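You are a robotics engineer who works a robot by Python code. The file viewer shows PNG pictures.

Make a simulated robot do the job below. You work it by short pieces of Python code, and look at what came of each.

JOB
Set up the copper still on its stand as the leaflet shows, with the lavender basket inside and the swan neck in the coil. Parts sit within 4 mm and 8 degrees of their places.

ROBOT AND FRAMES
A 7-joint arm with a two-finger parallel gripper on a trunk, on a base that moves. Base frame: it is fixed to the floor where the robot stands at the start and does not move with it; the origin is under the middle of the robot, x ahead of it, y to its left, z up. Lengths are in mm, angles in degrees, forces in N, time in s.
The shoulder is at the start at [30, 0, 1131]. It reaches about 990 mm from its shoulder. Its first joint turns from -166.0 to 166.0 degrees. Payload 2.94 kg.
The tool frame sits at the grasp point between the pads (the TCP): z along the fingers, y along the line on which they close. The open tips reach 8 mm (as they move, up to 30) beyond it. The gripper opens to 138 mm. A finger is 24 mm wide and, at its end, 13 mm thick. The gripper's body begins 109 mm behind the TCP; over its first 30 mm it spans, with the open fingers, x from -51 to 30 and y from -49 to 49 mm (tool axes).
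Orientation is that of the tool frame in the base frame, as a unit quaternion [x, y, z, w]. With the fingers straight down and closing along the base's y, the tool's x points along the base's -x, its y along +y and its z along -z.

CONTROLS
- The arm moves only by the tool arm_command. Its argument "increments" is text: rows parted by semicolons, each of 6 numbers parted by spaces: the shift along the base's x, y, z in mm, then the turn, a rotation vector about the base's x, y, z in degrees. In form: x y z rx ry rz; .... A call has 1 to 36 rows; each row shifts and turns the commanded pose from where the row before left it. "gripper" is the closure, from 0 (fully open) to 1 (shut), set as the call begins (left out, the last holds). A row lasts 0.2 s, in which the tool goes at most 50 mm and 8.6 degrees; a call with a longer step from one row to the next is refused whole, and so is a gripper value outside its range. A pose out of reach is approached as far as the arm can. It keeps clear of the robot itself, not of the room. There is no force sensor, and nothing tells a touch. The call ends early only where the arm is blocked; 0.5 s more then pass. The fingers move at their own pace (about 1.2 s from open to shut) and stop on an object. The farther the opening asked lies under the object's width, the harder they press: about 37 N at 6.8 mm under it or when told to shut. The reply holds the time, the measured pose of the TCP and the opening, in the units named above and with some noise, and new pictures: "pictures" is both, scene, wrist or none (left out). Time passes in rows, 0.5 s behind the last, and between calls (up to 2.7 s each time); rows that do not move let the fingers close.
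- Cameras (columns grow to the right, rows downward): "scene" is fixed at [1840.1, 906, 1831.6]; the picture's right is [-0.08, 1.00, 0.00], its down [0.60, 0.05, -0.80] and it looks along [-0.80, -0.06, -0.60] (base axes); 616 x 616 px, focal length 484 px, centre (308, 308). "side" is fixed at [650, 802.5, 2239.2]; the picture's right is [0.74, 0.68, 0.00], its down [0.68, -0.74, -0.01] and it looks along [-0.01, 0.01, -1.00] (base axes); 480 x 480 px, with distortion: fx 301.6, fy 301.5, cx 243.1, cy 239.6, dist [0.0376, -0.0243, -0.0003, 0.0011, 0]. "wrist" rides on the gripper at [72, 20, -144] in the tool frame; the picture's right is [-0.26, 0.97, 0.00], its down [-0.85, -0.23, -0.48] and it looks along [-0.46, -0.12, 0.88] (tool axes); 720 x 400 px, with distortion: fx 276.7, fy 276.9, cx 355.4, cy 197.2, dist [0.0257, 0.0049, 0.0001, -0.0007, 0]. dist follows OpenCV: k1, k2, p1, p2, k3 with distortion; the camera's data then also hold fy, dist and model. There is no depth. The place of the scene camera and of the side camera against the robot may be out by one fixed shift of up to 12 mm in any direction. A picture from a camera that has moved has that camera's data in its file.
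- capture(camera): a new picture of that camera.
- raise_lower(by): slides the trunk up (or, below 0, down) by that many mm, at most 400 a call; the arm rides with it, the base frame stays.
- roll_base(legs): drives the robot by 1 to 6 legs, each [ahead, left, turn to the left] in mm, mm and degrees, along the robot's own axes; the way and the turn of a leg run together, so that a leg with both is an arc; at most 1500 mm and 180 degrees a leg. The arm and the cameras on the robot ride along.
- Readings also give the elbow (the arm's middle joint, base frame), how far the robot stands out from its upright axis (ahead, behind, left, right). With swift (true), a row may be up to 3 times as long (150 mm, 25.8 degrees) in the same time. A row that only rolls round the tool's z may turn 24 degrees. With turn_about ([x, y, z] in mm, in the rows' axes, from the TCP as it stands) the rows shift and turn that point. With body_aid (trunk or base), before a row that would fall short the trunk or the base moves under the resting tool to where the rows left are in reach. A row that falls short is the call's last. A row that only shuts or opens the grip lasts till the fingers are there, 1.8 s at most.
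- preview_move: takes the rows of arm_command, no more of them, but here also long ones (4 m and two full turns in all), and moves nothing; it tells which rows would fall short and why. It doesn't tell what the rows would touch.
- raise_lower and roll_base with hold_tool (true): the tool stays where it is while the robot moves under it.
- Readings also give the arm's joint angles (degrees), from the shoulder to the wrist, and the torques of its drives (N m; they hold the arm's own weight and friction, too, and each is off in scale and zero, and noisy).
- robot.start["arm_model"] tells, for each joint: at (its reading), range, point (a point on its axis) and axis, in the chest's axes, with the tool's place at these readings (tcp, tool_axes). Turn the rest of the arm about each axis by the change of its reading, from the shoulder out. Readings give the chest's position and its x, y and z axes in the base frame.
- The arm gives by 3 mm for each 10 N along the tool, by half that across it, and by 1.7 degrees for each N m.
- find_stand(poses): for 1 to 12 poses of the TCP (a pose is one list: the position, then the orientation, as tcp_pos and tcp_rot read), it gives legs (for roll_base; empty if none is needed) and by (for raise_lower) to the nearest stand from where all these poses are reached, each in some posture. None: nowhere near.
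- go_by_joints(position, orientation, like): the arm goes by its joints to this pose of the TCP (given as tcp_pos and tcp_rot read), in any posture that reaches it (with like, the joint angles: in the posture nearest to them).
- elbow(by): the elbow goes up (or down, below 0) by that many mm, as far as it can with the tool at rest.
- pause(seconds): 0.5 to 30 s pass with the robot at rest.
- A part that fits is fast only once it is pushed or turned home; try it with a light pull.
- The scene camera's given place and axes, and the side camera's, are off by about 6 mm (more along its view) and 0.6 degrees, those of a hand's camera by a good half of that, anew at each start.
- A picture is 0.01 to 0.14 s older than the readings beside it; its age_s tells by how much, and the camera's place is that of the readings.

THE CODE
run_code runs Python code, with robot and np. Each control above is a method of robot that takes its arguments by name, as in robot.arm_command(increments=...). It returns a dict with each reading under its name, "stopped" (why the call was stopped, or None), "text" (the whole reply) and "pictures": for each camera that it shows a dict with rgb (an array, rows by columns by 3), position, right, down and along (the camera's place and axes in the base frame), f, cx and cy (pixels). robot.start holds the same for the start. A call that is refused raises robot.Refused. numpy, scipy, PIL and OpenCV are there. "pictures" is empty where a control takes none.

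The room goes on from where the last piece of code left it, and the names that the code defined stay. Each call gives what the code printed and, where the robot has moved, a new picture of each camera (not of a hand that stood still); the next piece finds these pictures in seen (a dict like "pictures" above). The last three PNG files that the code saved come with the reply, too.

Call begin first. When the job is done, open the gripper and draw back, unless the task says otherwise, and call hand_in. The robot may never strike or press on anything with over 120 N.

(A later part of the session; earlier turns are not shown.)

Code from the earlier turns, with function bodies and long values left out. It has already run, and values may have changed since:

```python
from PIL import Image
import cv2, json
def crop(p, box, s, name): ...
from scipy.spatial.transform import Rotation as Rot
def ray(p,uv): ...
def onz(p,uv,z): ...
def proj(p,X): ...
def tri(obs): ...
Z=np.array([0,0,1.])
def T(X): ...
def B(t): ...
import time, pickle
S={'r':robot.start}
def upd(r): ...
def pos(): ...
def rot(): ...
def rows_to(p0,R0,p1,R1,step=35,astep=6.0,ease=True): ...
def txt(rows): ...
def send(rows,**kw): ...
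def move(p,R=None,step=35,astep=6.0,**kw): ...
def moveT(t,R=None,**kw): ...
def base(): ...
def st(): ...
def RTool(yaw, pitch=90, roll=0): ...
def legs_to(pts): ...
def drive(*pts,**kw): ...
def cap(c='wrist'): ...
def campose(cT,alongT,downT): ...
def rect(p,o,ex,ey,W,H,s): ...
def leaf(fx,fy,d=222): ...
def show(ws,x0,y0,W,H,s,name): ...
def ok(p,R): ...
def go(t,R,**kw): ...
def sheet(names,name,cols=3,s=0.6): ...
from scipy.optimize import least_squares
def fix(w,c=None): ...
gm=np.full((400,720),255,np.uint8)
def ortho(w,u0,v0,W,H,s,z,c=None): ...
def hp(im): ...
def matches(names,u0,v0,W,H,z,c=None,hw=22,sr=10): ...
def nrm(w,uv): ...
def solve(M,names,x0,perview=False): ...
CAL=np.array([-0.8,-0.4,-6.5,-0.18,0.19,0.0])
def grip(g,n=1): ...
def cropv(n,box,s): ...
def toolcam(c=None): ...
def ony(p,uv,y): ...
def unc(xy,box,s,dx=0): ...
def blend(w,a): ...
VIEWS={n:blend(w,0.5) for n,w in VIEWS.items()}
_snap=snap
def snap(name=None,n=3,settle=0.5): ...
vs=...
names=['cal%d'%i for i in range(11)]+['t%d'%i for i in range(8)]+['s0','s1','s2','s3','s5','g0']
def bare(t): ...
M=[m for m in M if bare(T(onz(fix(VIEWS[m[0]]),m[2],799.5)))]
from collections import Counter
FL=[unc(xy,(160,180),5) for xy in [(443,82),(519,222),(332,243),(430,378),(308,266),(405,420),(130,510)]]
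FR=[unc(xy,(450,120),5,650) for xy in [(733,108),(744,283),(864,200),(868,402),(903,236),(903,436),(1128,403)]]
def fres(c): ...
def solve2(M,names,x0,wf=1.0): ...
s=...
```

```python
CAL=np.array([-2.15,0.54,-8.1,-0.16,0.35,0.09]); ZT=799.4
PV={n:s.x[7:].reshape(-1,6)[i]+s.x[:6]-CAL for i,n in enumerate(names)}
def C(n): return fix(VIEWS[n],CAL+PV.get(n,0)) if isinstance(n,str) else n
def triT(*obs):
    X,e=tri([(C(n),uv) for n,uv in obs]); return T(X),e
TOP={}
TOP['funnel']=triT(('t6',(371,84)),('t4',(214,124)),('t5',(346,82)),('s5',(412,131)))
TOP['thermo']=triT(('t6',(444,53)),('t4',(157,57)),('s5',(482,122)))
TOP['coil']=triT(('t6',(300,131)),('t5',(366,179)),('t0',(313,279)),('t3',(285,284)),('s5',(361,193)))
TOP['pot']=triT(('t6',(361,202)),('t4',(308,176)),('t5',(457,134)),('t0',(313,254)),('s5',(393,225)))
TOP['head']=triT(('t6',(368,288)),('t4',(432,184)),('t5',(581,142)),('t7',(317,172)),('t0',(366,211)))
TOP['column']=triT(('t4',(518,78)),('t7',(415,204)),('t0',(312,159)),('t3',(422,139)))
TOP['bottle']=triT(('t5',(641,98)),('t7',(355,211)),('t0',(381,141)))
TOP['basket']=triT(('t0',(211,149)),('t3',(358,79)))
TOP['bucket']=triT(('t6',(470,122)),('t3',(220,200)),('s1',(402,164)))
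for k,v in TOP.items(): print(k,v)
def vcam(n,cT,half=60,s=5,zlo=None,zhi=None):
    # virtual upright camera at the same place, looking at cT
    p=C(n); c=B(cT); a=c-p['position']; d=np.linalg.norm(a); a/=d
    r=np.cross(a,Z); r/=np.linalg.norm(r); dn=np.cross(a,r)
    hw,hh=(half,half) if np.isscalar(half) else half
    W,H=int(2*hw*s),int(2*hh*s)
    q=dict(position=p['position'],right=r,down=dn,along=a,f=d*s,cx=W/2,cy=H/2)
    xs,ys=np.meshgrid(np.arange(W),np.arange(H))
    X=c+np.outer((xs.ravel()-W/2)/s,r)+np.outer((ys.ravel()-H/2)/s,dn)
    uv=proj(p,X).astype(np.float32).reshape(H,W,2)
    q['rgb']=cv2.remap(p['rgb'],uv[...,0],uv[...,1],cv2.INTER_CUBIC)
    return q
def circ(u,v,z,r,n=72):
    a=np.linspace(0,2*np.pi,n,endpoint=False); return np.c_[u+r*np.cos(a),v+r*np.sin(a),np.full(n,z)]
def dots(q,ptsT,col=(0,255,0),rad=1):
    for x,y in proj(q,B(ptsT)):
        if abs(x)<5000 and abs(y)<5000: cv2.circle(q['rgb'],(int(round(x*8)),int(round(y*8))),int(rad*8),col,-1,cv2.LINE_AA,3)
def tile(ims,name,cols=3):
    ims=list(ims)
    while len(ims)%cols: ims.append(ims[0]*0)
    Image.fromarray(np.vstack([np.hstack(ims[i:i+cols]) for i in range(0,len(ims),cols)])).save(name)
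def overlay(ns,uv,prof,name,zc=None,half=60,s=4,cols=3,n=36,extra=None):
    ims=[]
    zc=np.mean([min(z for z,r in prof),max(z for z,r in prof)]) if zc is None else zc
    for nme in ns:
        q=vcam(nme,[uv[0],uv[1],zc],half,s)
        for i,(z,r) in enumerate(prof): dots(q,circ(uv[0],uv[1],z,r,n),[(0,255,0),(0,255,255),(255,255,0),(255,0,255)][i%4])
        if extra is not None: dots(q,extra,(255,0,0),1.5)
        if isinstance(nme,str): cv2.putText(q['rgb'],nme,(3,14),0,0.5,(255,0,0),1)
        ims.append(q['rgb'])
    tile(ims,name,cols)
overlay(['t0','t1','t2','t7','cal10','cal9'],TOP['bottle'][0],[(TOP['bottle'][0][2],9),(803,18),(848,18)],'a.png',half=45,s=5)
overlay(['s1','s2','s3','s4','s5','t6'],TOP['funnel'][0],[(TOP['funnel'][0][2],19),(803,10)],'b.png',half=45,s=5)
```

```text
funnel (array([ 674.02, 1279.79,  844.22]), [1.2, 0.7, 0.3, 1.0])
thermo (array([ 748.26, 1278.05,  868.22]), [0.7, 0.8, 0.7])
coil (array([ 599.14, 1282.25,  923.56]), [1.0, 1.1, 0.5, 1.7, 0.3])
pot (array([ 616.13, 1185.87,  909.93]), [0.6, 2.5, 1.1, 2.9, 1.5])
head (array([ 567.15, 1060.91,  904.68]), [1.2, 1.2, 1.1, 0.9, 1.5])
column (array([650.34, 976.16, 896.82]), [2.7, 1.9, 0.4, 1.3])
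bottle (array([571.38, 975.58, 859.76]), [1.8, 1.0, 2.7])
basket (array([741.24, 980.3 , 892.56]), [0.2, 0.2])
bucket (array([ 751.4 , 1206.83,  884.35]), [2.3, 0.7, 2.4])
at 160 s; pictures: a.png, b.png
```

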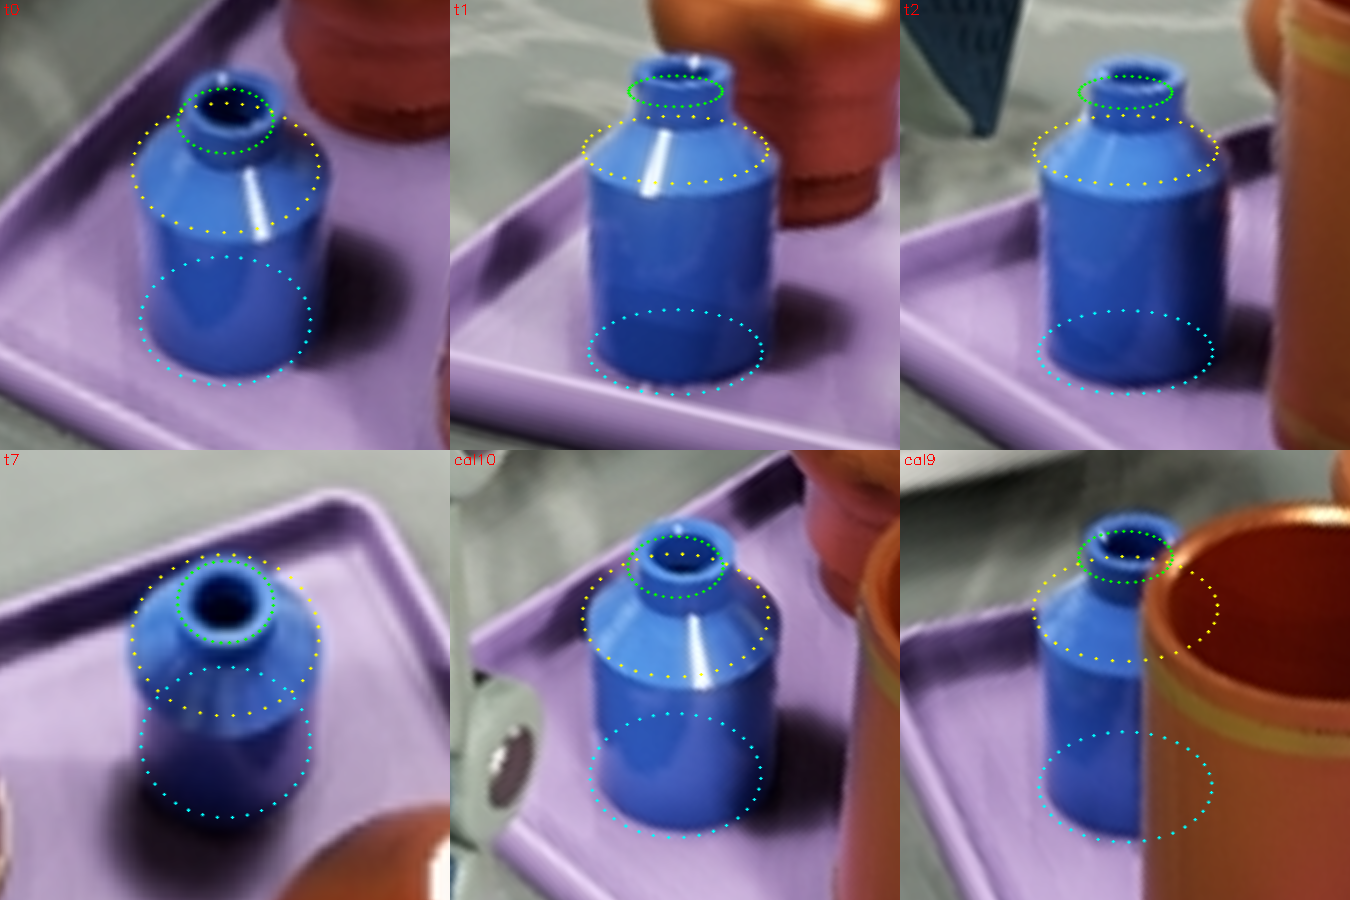

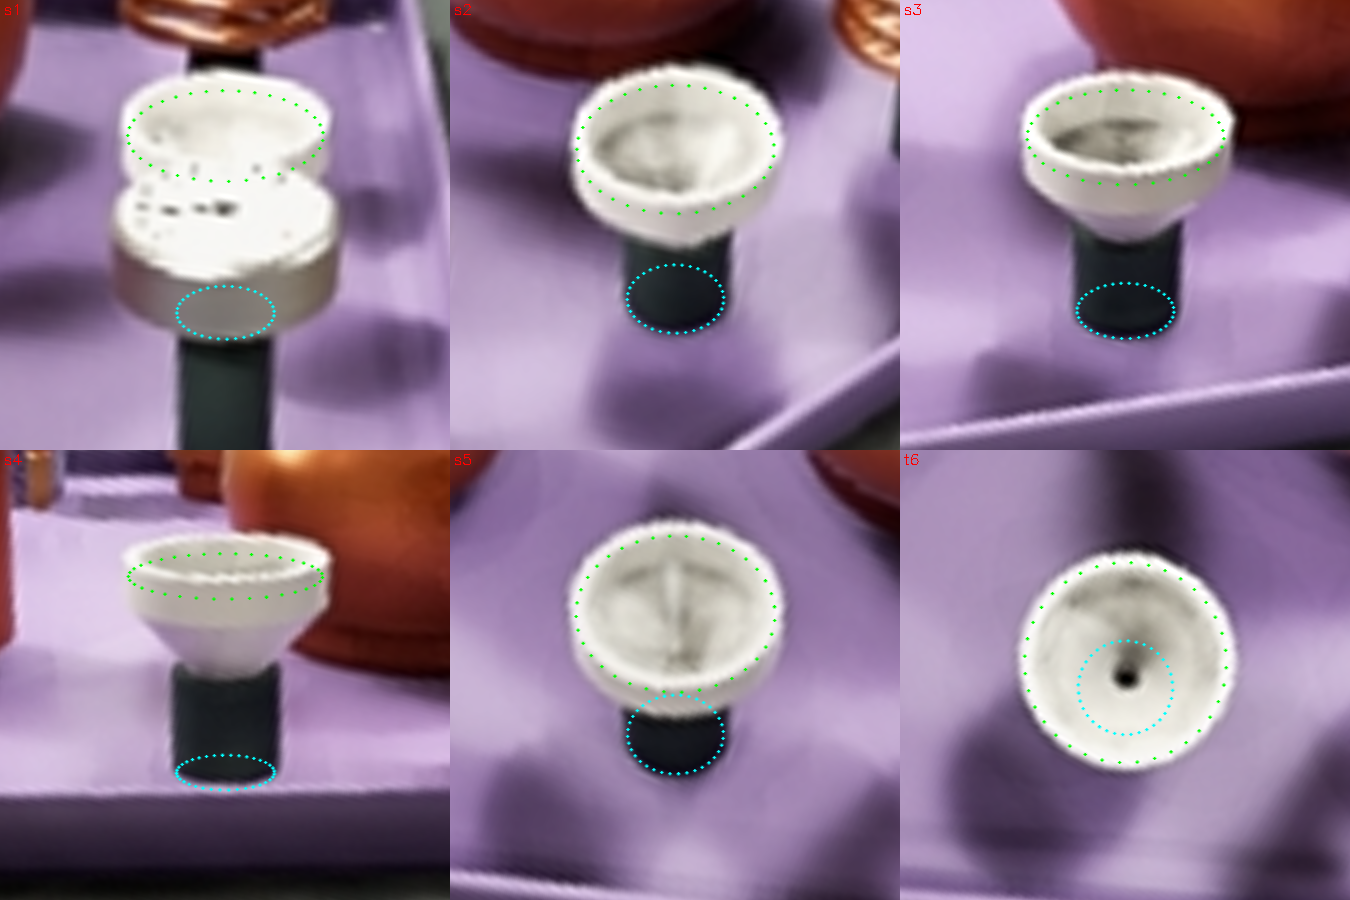

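```python
from scipy.ndimage import map_coordinates
def gmask(width):
    return gm
def model_pts(p,u,v,cs,sils,na=48):
    # returns 3D points (table frame), and tangents
    cam=T(p['position']); az=np.arctan2(cam[1]-v,cam[0]-u); Pp=[];Tt=[]
    for z,r,arc in cs:
        if arc is None: continue
        a={'a':np.linspace(-np.pi,np.pi,na,endpoint=False),'f':np.linspace(-1.25,1.25,na//2),'b':np.pi+np.linspace(-1.25,1.25,na//2)}[arc]+az
        Pp.append(np.c_[u+r*np.cos(a),v+r*np.sin(a),np.full(len(a),z)]);Tt.append(np.c_[-np.sin(a),np.cos(a),0*a])
    D=np.hypot(cam[0]-u,cam[1]-v)
    for i,j in sils:
        z0,r0=cs[i][:2];z1,r1=cs[j][:2];k=(r1-r0)/(z1-z0)
        c=np.clip((r0+k*(cam[2]-z0))/D,-1,1)
        for sg in(-1,1):
            a=az+sg*np.arccos(c);t=np.linspace(.12,.88,10);zz=z0+t*(z1-z0);rr=r0+t*(r1-r0)
            Pp.append(np.c_[u+rr*np.cos(a),v+rr*np.sin(a),zz]);Tt.append(np.tile([k*np.cos(a),k*np.sin(a),1.],(10,1)))
    return np.vstack(Pp),np.vstack(Tt)
def edges(p,X,Tg,sr,thr=6,mask=None):
    a=proj(p,B(X));b=proj(p,B(X+0.2*Tg));t=b-a;t/=np.linalg.norm(t,axis=1)[:,None]+1e-9;n=np.c_[-t[:,1],t[:,0]]
    ss=np.arange(-sr-1,sr+1.01,0.25); im=p['rgb'].astype(np.float32)
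    pr=0
    for o in(-.7,0,.7):
        q=a[:,None]+o*t[:,None]+ss[None,:,None]*n[:,None]
        pr=pr+cv2.remap(im,q[...,0].astype(np.float32),q[...,1].astype(np.float32),cv2.INTER_CUBIC)/3
    g=np.linalg.norm(pr[:,4:]-pr[:,:-4],axis=2);s2=ss[2:-2]
    pk=np.zeros_like(g,bool);pk[:,1:-1]=(g[:,1:-1]>=g[:,2:])&(g[:,1:-1]>=g[:,:-2])
    sc=np.sqrt(g)*pk*np.exp(-0.5*(s2/sr)**2);k=np.clip(sc.argmax(1),1,len(s2)-2);i=np.arange(len(k))
    den=g[i,k-1]-2*g[i,k]+g[i,k+1];off=np.clip(0.5*(g[i,k-1]-g[i,k+1])/np.where(np.abs(den)<1e-6,-1,den),-1,1)
    e=a+(s2[k]+0.25*off)[:,None]*n
    H,W=im.shape[:2];good=(g[i,k]>thr)&(sc.max(1)>0)&(a[:,0]>3)&(a[:,0]<W-4)&(a[:,1]>3)&(a[:,1]<H-4)
    if mask is not None: good&=mask[np.clip(a[:,1].astype(int),0,H-1),np.clip(a[:,0].astype(int),0,W-1)]>0
    return e,n,good
def fitrev(ns,uv,cs,sils=(),srs=(3,2,1.5,1.2),prior=3.0,fixed=False,usemask=True,verbose=True):
    ps=[C(n) for n in ns]; x0=np.r_[uv[0],uv[1],np.array([c[:2] for c in cs],float).ravel()];x=x0.copy()
    mk=lambda x:[(x[2+2*i],x[3+2*i],c[2]) for i,c in enumerate(cs)]
    for sr in srs:
        E=[edges(p,*model_pts(p,x[0],x[1],mk(x),sils),sr,mask=(p.get('mask',gm) if usemask else None)) for p in ps]
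        def f(x):
            return np.concatenate([np.sum((proj(p,B(model_pts(p,x[0],x[1],mk(x),sils)[0]))-e)*n,1)[g] for p,(e,n,g) in zip(ps,E)]+[(x[2:]-x0[2:])*(100 if fixed else 1/prior)])
        s=least_squares(f,x,loss='cauchy',f_scale=0.5);x=s.x
    if verbose: print('uv',x[:2],'z,r',np.round(x[2:].reshape(-1,2),1).tolist(),'med px %.2f'%np.median(np.abs(s.fun)))
    return x[:2],[(x[2+2*i],x[3+2*i]) for i in range(len(cs))]
G={}
G['bottle']=fitrev(['t0','t1','t2','t7','cal10','cal9','g0','cal5','cal1'],(572,977),[(863.5,9.8,'b'),(863.5,6,'a'),(845,18.5,'f'),(804,18.5,'f')],[(2,3)])
overlay(['t0','t1','t7'],*G['bottle'],'a.png',half=45,s=5)
G['funnel']=fitrev(['s2','s3','s4','s5','t6','t4','t5'],(674,1280),[(848,20,'a'),(839,20,None),(804,10.5,'f'),(824,10.5,None)],[(0,1),(2,3)])
overlay(['s3','s4','t6'],*G['funnel'],'b.png',half=45,s=5)
G['thermo']=fitrev(['s0','s1','s2','s3','s5','t6','t4'],(748,1278),[(869,19.5,'b'),(858,19.5,'f'),(804,8.5,'f'),(845,8.5,None)],[(0,1),(2,3)])
overlay(['s0','s1','s2','s3','s4','t6'],*G['thermo'],'c.png',half=45,s=5)
```

```text
uv [572.3  977.21] z,r [[863.6, 9.4], [862.7, 6.1], [845.2, 18.8], [804.3, 18.5]] med px 0.14
uv [ 673.64 1279.83] z,r [[847.5, 20.2], [839.1, 19.9], [803.9, 11.0], [823.0, 11.1]] med px 0.18
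uv [ 748.56 1277.55] z,r [[869.5, 17.0], [857.4, 17.9], [803.7, 7.9], [845.0, 7.6]] med px 0.20
at 160 s; pictures: a.png, b.png, c.png
```

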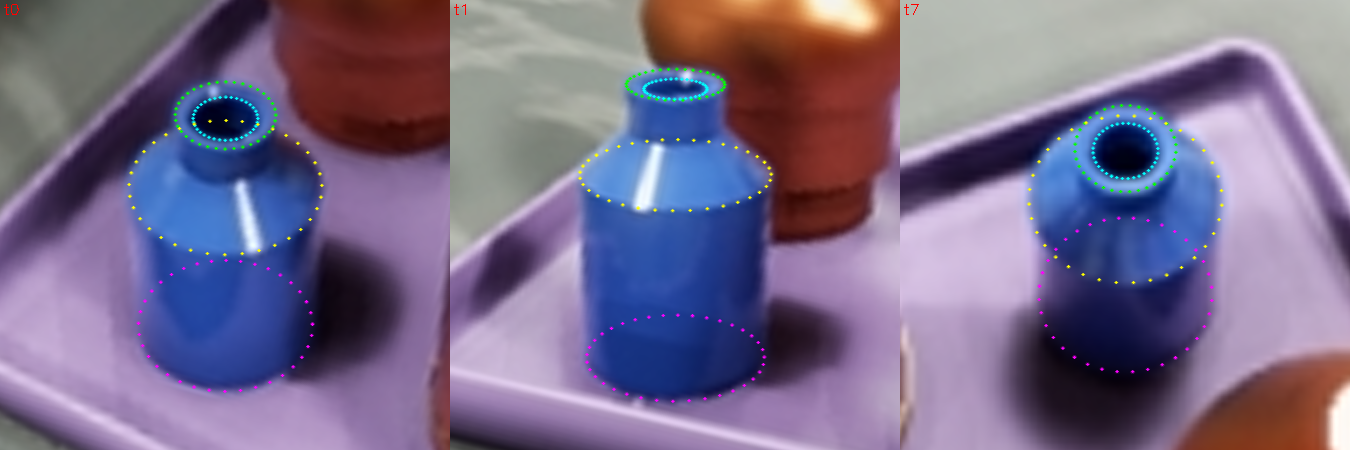

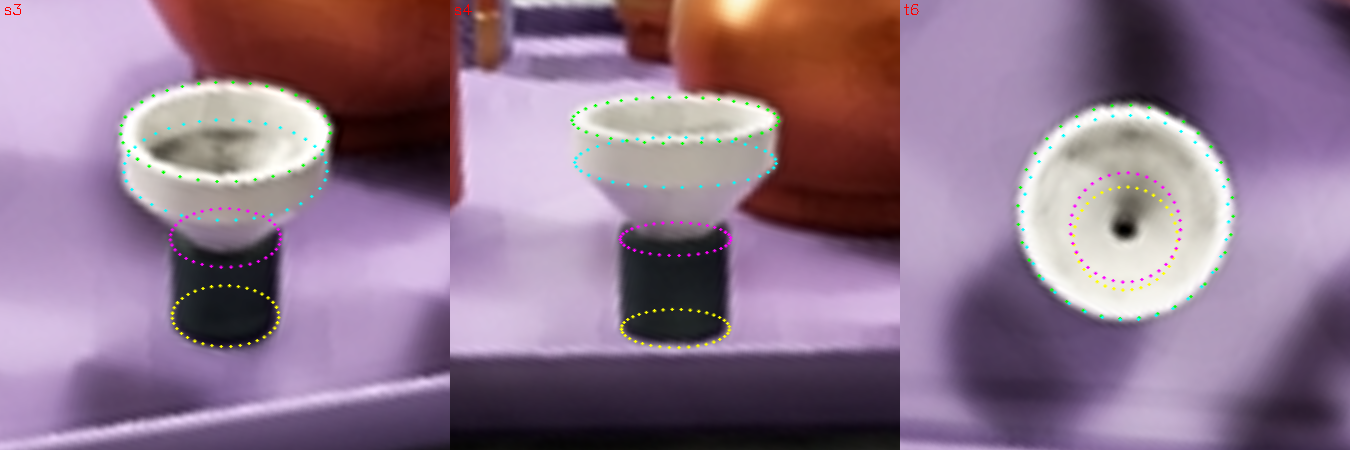

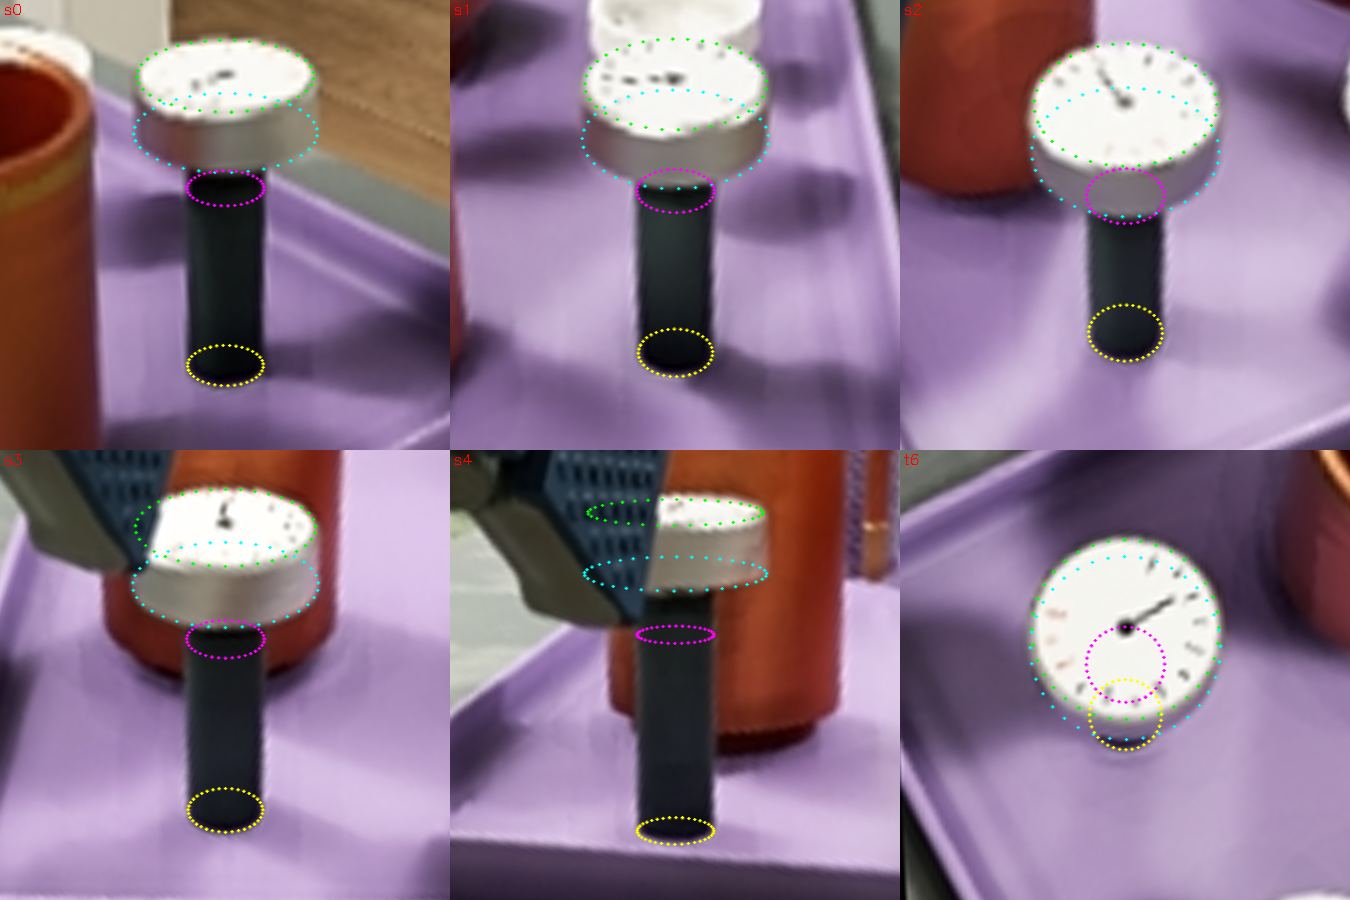

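```python
overlay(['s0','s1','t3','t4','t6','cal5'],TOP['bucket'][0],[(884,31),(804,31)],'a.png',half=60,s=4)
overlay(['s1','s2','s3','s4','s5','t6'],TOP['coil'][0],[(924,8),(804,8),(890,22),(835,22)],'b.png',half=(55,75),s=4)
overlay(['s0','s1','s3','t4','t5','t7'],TOP['pot'][0],[(910,25),(804,38),(845,52)],'c.png',half=70,s=3.4)
```

```text
at 160 s; pictures: a.png, b.png, c.png
```

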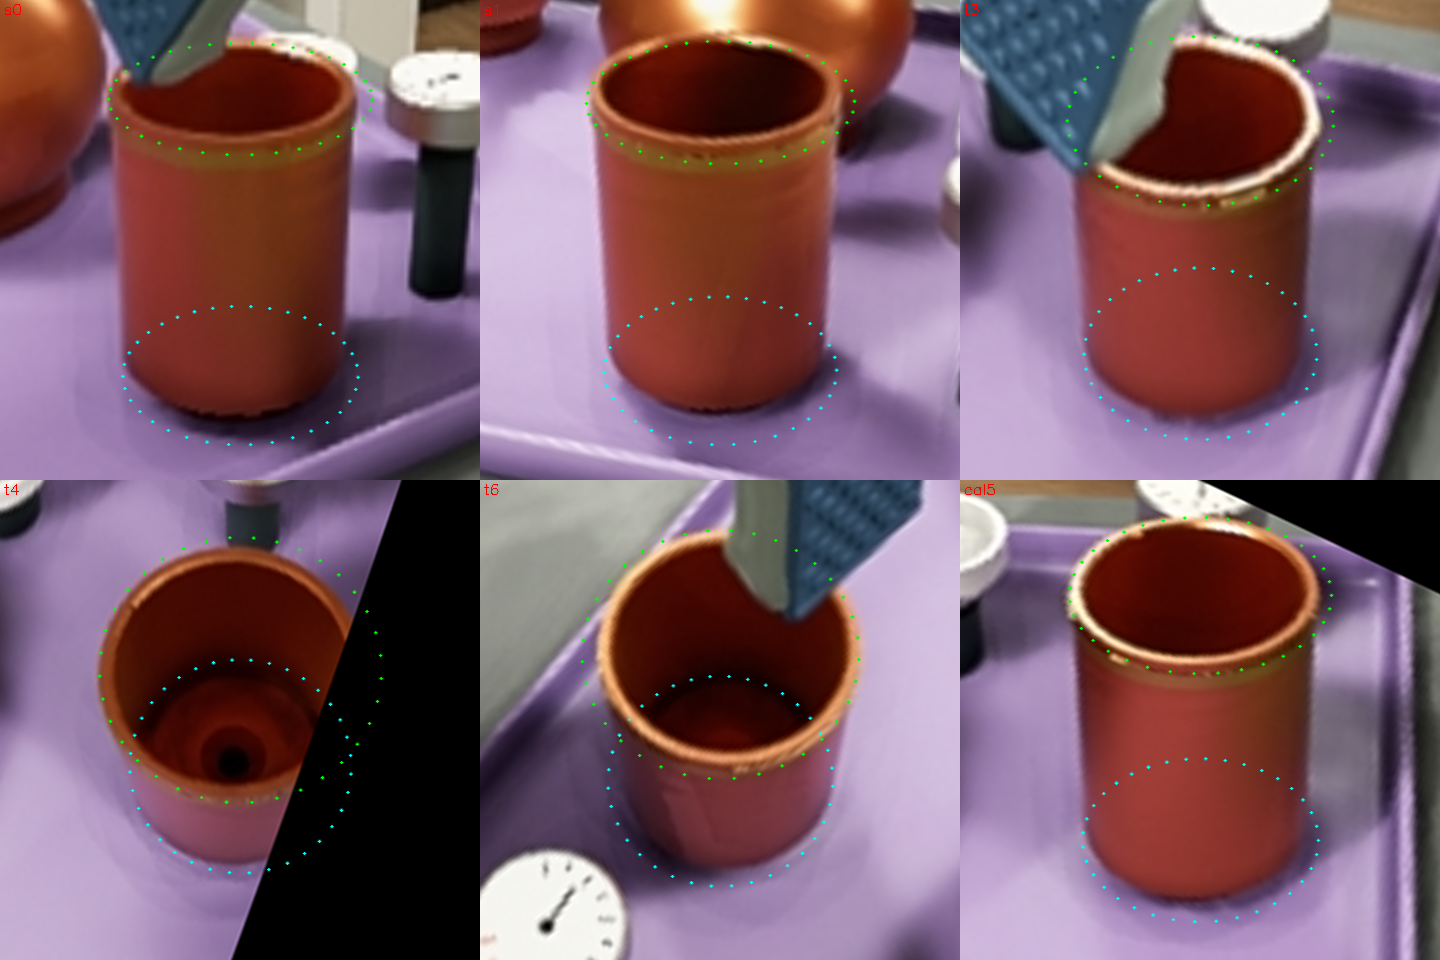

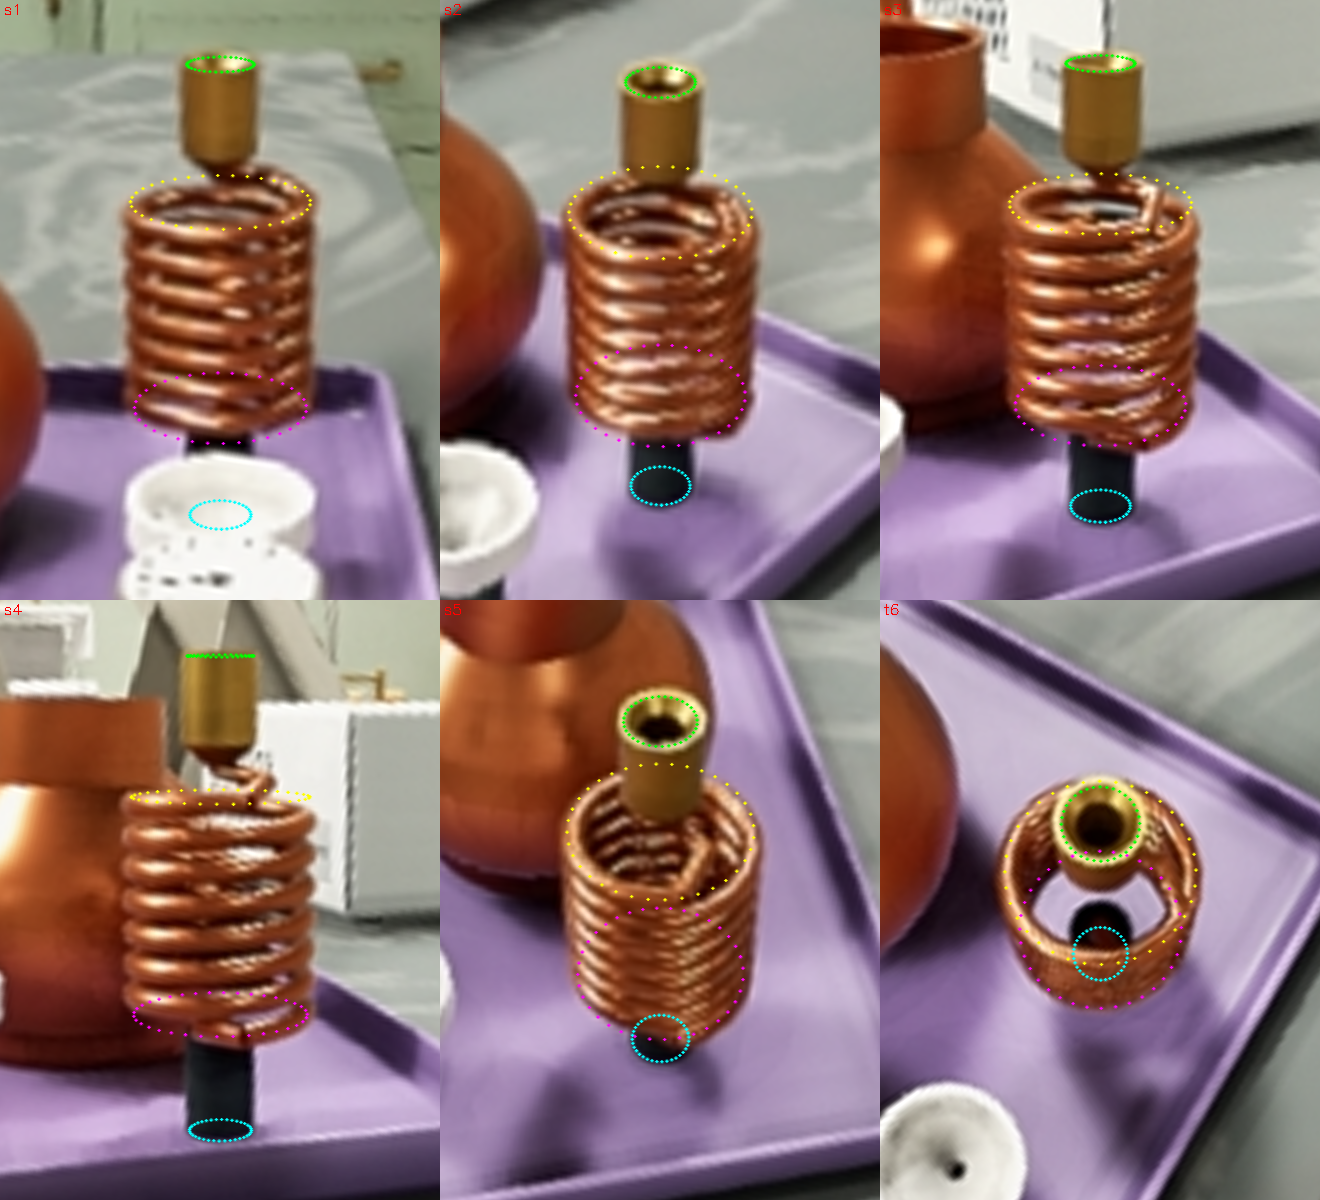

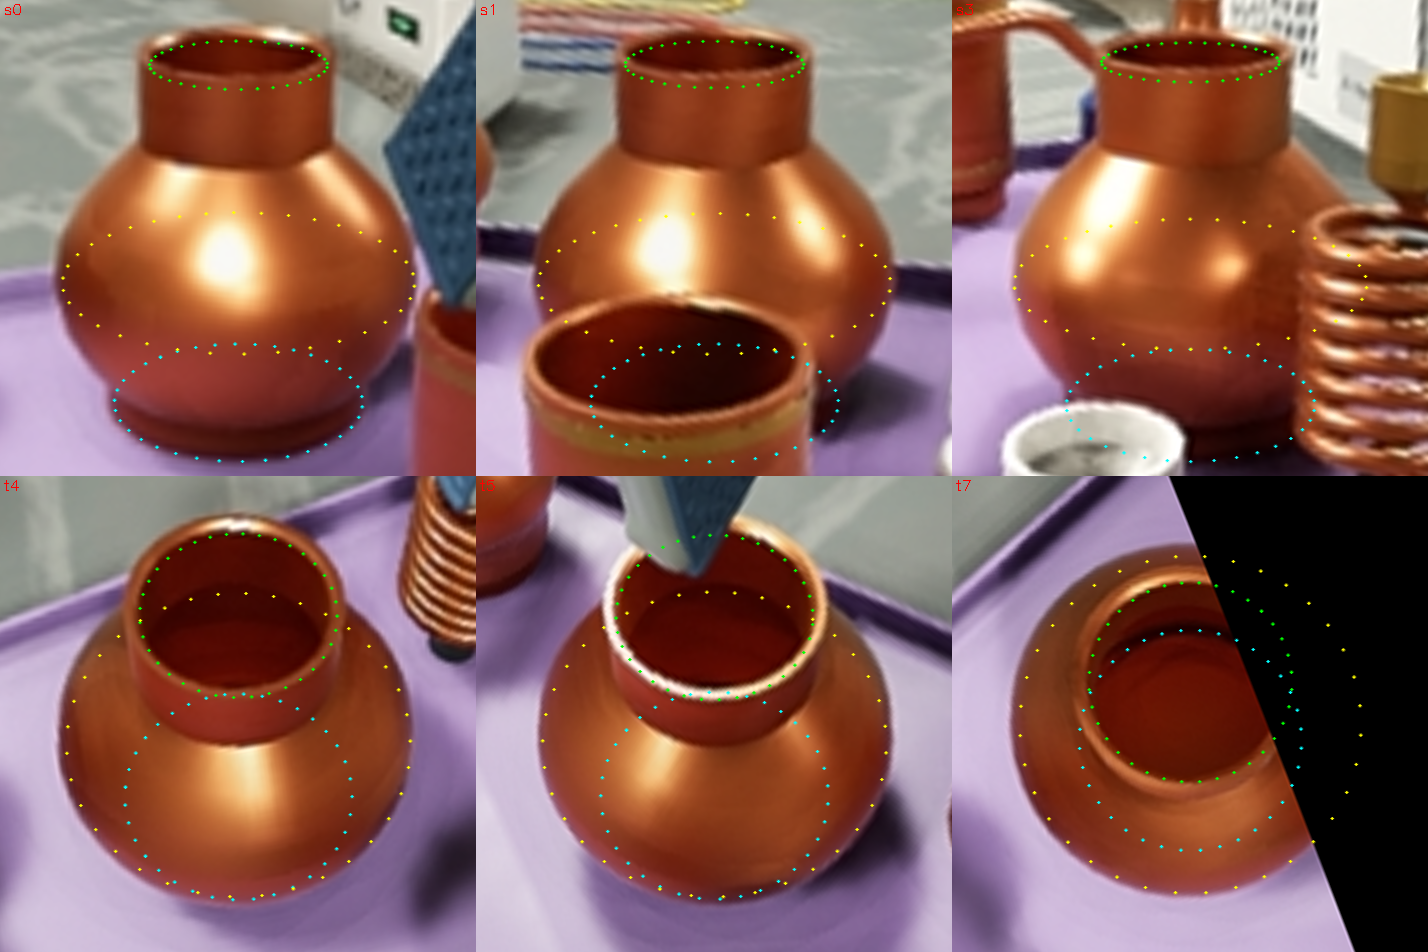

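```python
G['bucket']=fitrev(['s0','s1','t3','t4','t6','cal5','cal0','s4','g0'],(751,1205),[(885.5,29,'b'),(885.5,25.5,'a'),(810,28.5,'f')],[(0,2)])
G['pot']=fitrev(['s0','s1','s3','s4','t4','t5','t7','t6','s2'],(615.3,1185.5),[(913,27.5,'b'),(913,24,'a'),(887,27.5,'f'),(804,38,'f')],[(0,2)])
G['coil']=fitrev(['s1','s2','s3','s4','s5','t6','t5'],(599,1282),[(924.5,9,'b'),(902,9,'f'),(804,8.5,'f'),(826,8.5,None)],[(0,1),(2,3)])
G['column']=fitrev(['t0','t1','t2','t3','t4','t7','cal10','cal9'],(650.5,977),[(898,27.5,'b'),(898,24,'a'),(822,27.5,None),(804,22,'f')],[(0,2)])
overlay(['t0','t1','t2','t4','cal10','cal3'],*G['column'],'a.png',half=65,s=3.6)
overlay(['t0','t1','t2','s0','s1','cal4'],TOP['basket'][0],[(893,7),(804,22),(862,22)],'b.png',half=55,s=4.2)
overlay(['t1','t0','t3','s0','t4','t7'],TOP['head'][0],[(905,7),(804,22),(860,33)],'c.png',half=65,s=3.6)
```

```text
uv [ 749.94 1205.07] z,r [[884.5, 28.5], [885.9, 26.1], [811.8, 28.8]] med px 0.30
uv [ 615.27 1185.4 ] z,r [[910.7, 27.5], [912.9, 24.4], [887.7, 27.8], [804.2, 39.1]] med px 0.32
uv [ 598.91 1282.08] z,r [[924.7, 9.3], [902.4, 9.2], [803.7, 8.8], [826.0, 8.6]] med px 0.25
uv [649.73 976.83] z,r [[897.1, 28.1], [897.7, 24.4], [822.0, 27.6], [804.7, 23.9]] med px 0.20
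at 160 s; pictures: a.png, b.png, c.png
```

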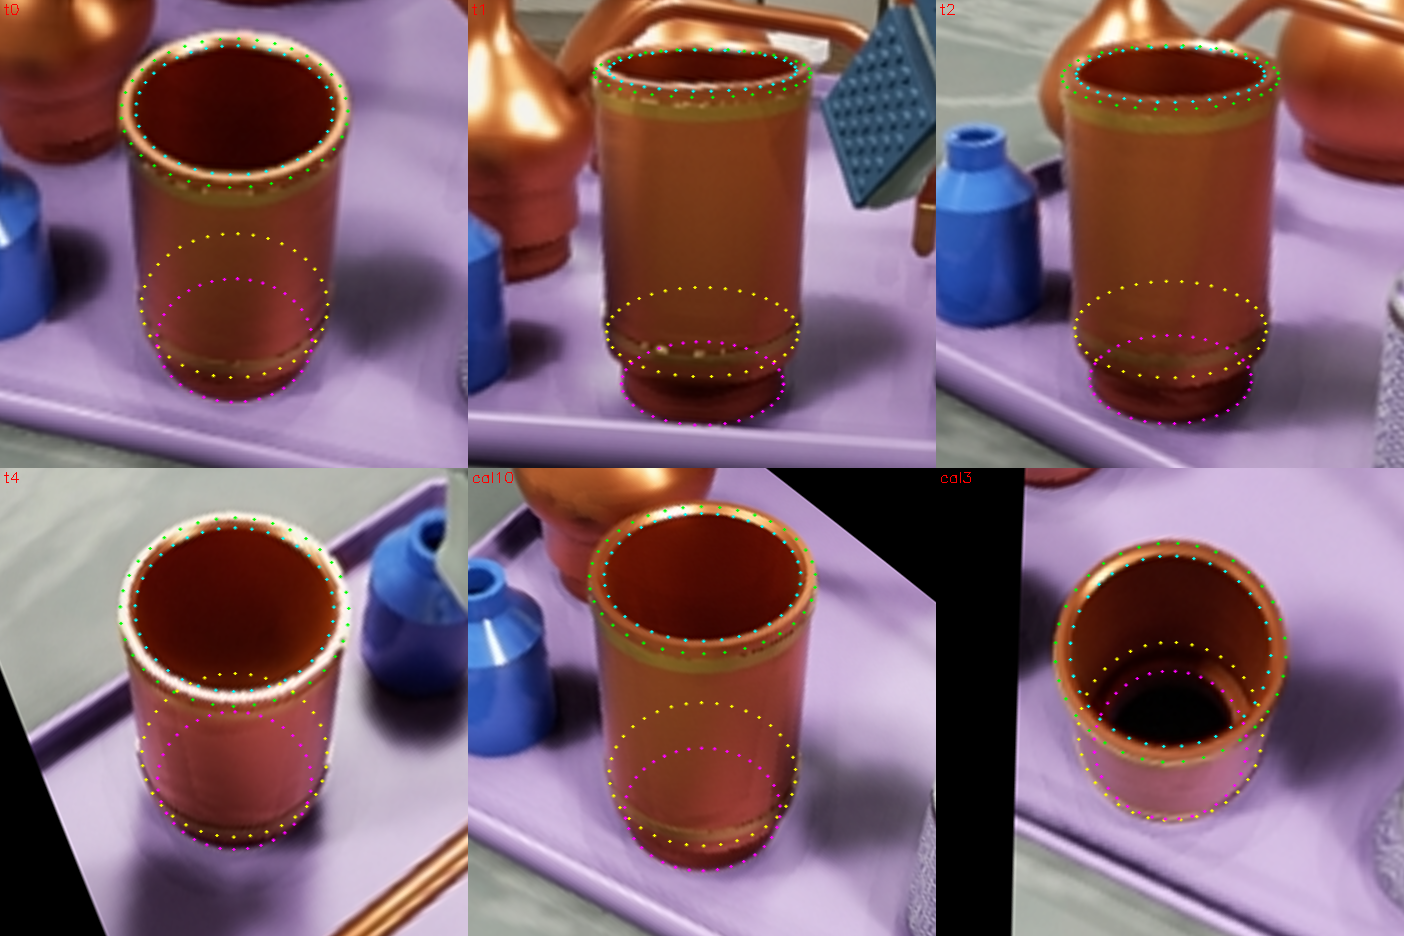

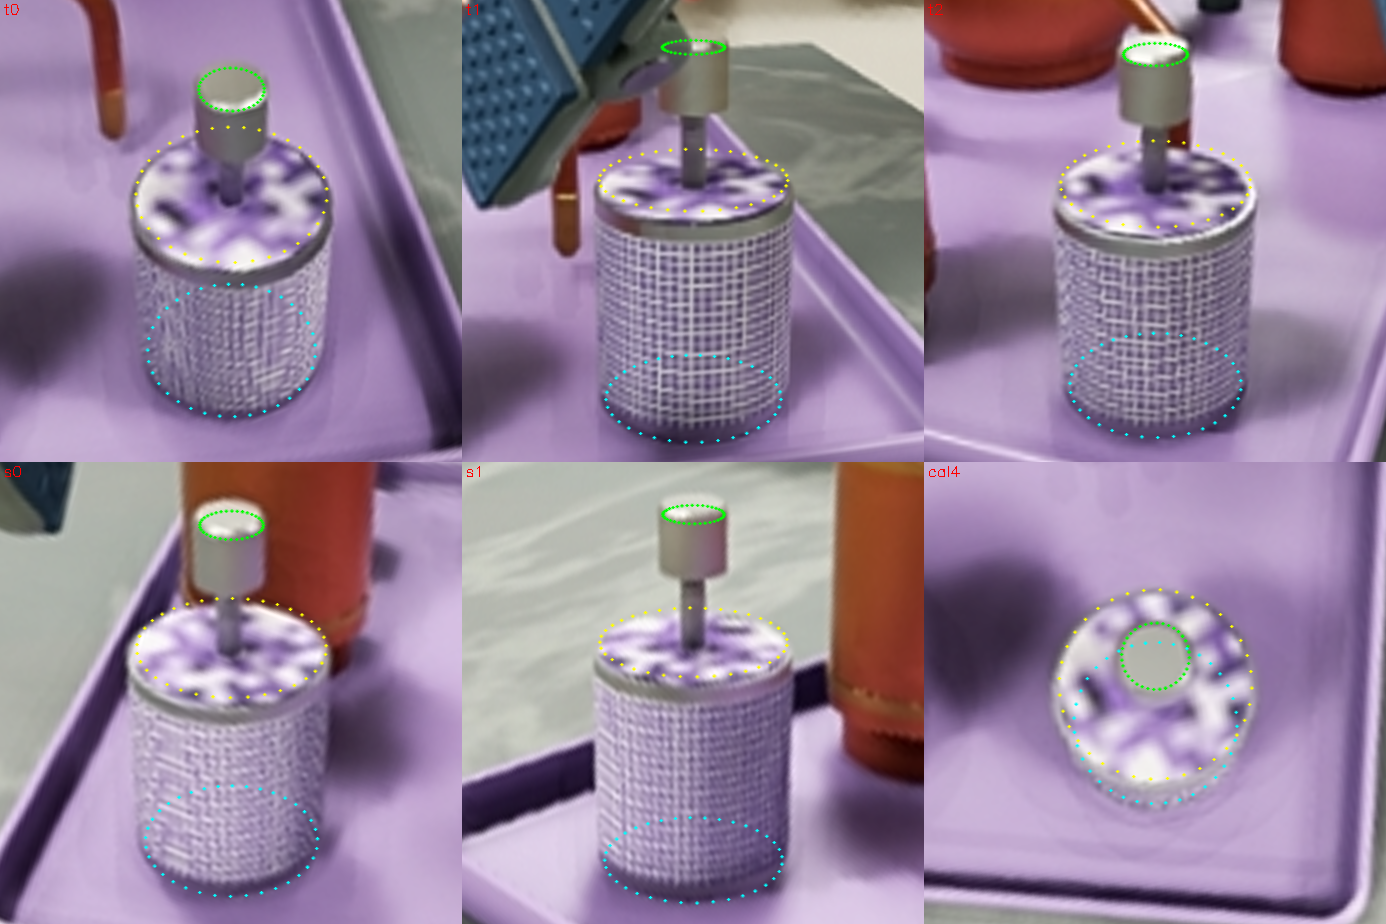

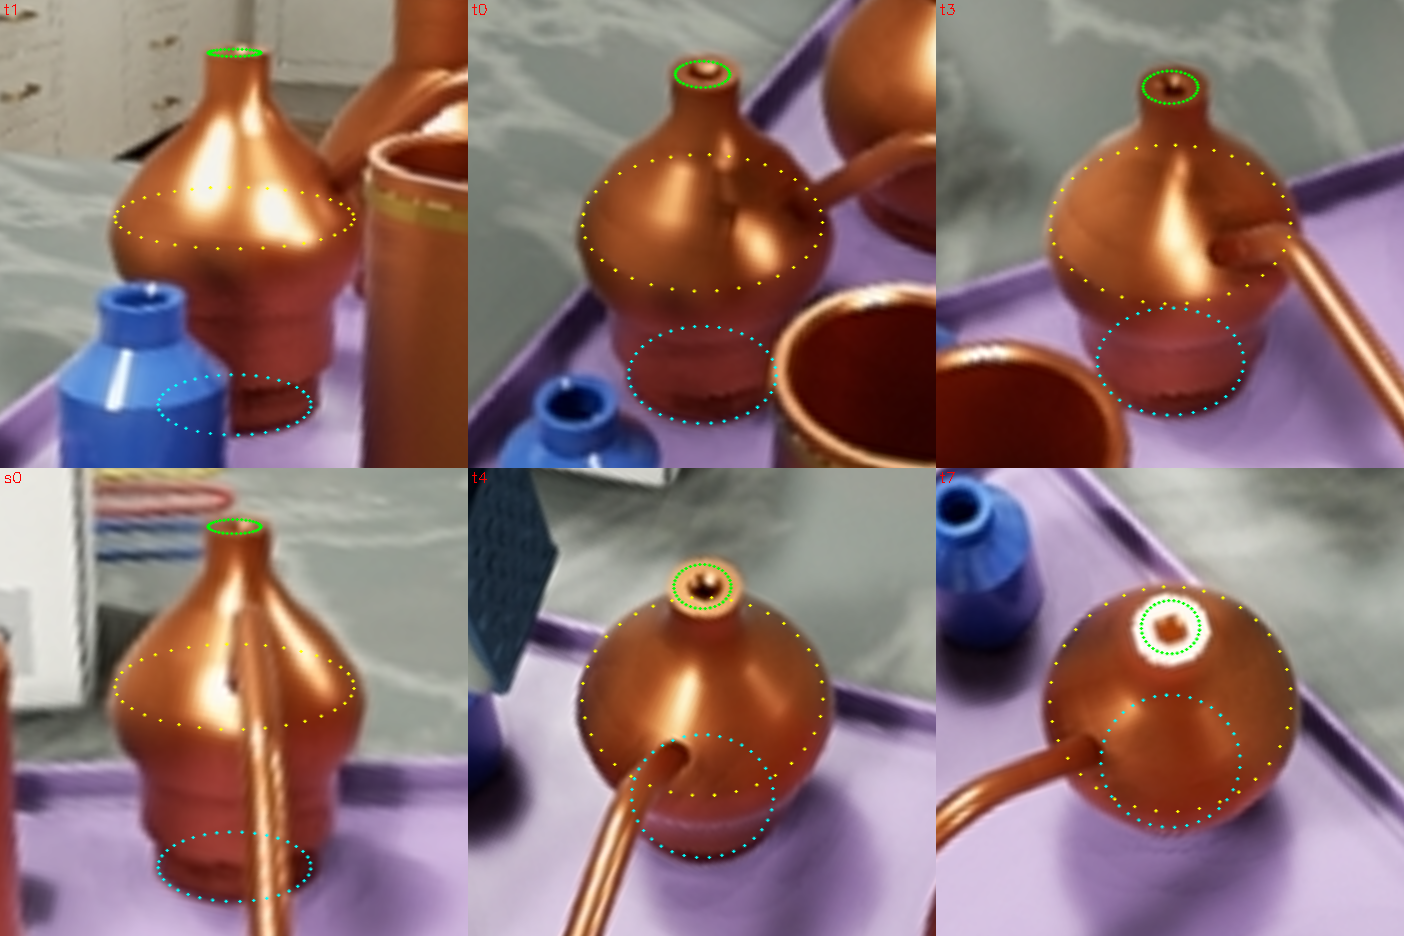

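```python
G['basket']=fitrev(['t0','t1','t2','s0','s1','cal4','t3'],(741,980.3),[(894,7.8,'b'),(880,7.8,'f'),(860,23,'b'),(804,22.5,'f')],[(0,1),(2,3)])
G['head']=fitrev(['t0','t1','t3','s0','t4','t7','t5'],(568,1061),[(905.5,8.3,'a'),(896,8.3,None),(804,23.5,'f')],[(0,1)])
pickle.dump((VIEWS,PV,G,CAL),open('data.pkl','wb'))
print(S['r']['elbow'],T(S['r']['elbow']))
go([700,1400,1150],RTool(240,85,0))
r=upd(robot.go_by_joints(position=B([870,1413,1200]).tolist(),orientation=RTool(180,90).as_quat().tolist(),like=[0,-3,0,102,0,81,0]))
st();print(T(S['r']['elbow']))
drive((1300,700,180),(1320,0,180),(912,-420,90),(250,-400,90))
st()
```

```text
uv [741.08 979.69] z,r [[895.0, 7.7], [879.5, 7.9], [859.3, 23.5], [804.9, 23.5]] med px 0.22
uv [ 567.61 1061.66] z,r [[905.4, 9.0], [896.0, 8.5], [804.6, 23.7]] med px 0.15
[281.1, 1805.3, 1250.4] [ 955.65 1600.85 1250.4 ]
move err [-2.51  1.83  0.8 ]
t 164.8 tcpT [ 871.1  1414.33 1199.8 ] w 137.9 base [1268.33 1413.39 -180.  ] chest z 1132.1
  toolx [1.0, 0.0, -0.004] toolz [-0.004, 0.001, -1.0] q [11.6, -3.0, 11.1, 102.0, 0.5, 80.7, -0.7] out [448.0, 283.0, 292.0, 283.0]
[1221.67 1410.53 1494.5 ]
base [1298.09  701.38 -180.  ] want (1300, 700, 180)
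base [1321.29   10.85  179.7 ] want (1320, 0, 180)
base [ 916.29 -417.54   89.2 ] want (912, -420, 90)
base [ 254.78 -398.8    89.6 ] want (250, -400, 90)
t 190.6 tcpT [ 261.62    1.7  1200.2 ] w 137.9 base [ 254.78 -398.8    89.6 ] chest z 1131.2
  toolx [-0.008, -1.0, -0.003] toolz [0.003, 0.003, -1.0] q [11.6, -2.9, 11.2, 101.8, 0.4, 80.8, -0.6] out [449.0, 283.0, 292.0, 283.0]
at 191 s; pictures: scene, wrist, side
```

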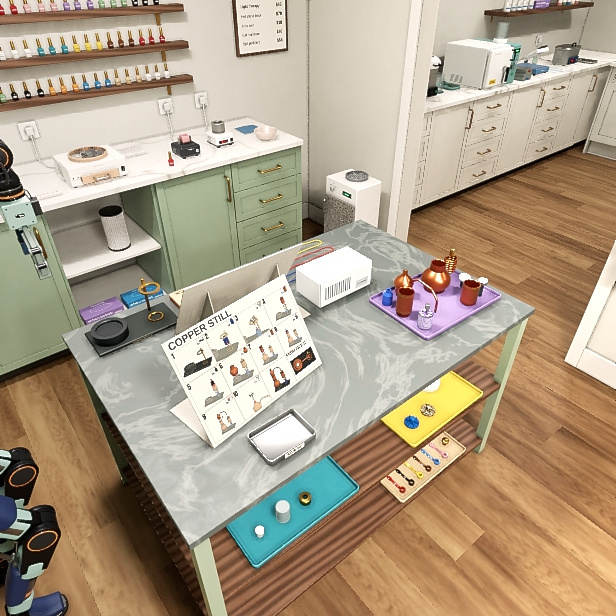

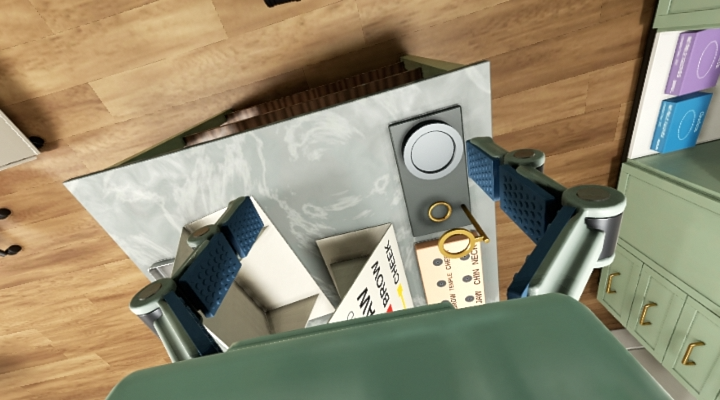

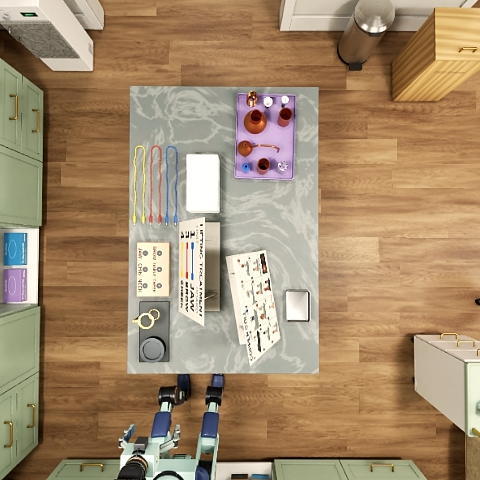

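```python
snap('a0')
vs=[('a1',[170,120,1050],RTool(90,90,0)),('a2',[150,230,1020],RTool(90,85,0)),('a3',[130,260,1020],RTool(90,90,-70)),('a4',[110,150,1000],RTool(90,90,-70)),('a5',[120,130,1000],RTool(90,90,70)),('a6',[140,120,980],RTool(90,65,0)),('a7',[220,120,930],RTool(125,50,0)),('a8',[200,120,900],RTool(115,35,0))]
for n,t,R in vs:
    if go(t,R): snap(n); print(n,S['r']['joint angles'],T(S['r']['elbow']))
sheet([v[0] for v in vs],'a.png',2,1)
```

```text
a1 [1.3, 22.7, 15.3, 95.4, -6.5, 62.8, 15.3] [ 255.75 -199.35 1454.2 ]
a2 [-3.4, 38.7, 13.2, 74.4, -10.5, 63.5, 17.3] [ 238.57 -116.79 1390.7 ]
a3 [0.1, 50.8, 26.4, 55.4, -20.3, 77.6, -48.9] [ 247.97  -68.53 1334.9 ]
a4 [3.8, 34.9, 29.5, 88.4, -18.7, 61.8, -40.5] [ 261.51 -137.35 1409.  ]
a5 [-17.2, 28.6, -1.5, 93.8, 1.2, 57.7, 84.4] [ 203.3  -171.36 1429.5 ]
a6 [-14.8, 16.4, 4.3, 122.5, -28.2, 19.3, 43.4] [ 222.   -238.01 1470.3 ]
a7 [52.2, 34.4, 48.5, 132.4, -52.4, -6.4, 2.1] [ 420.58 -212.83 1419.8 ]
a8 [30.7, 39.0, 24.9, 141.7, -27.0, -45.3, -15.3] [ 376.33 -143.91 1392.3 ]
at 218 s; pictures: scene, wrist, side, a.png
```

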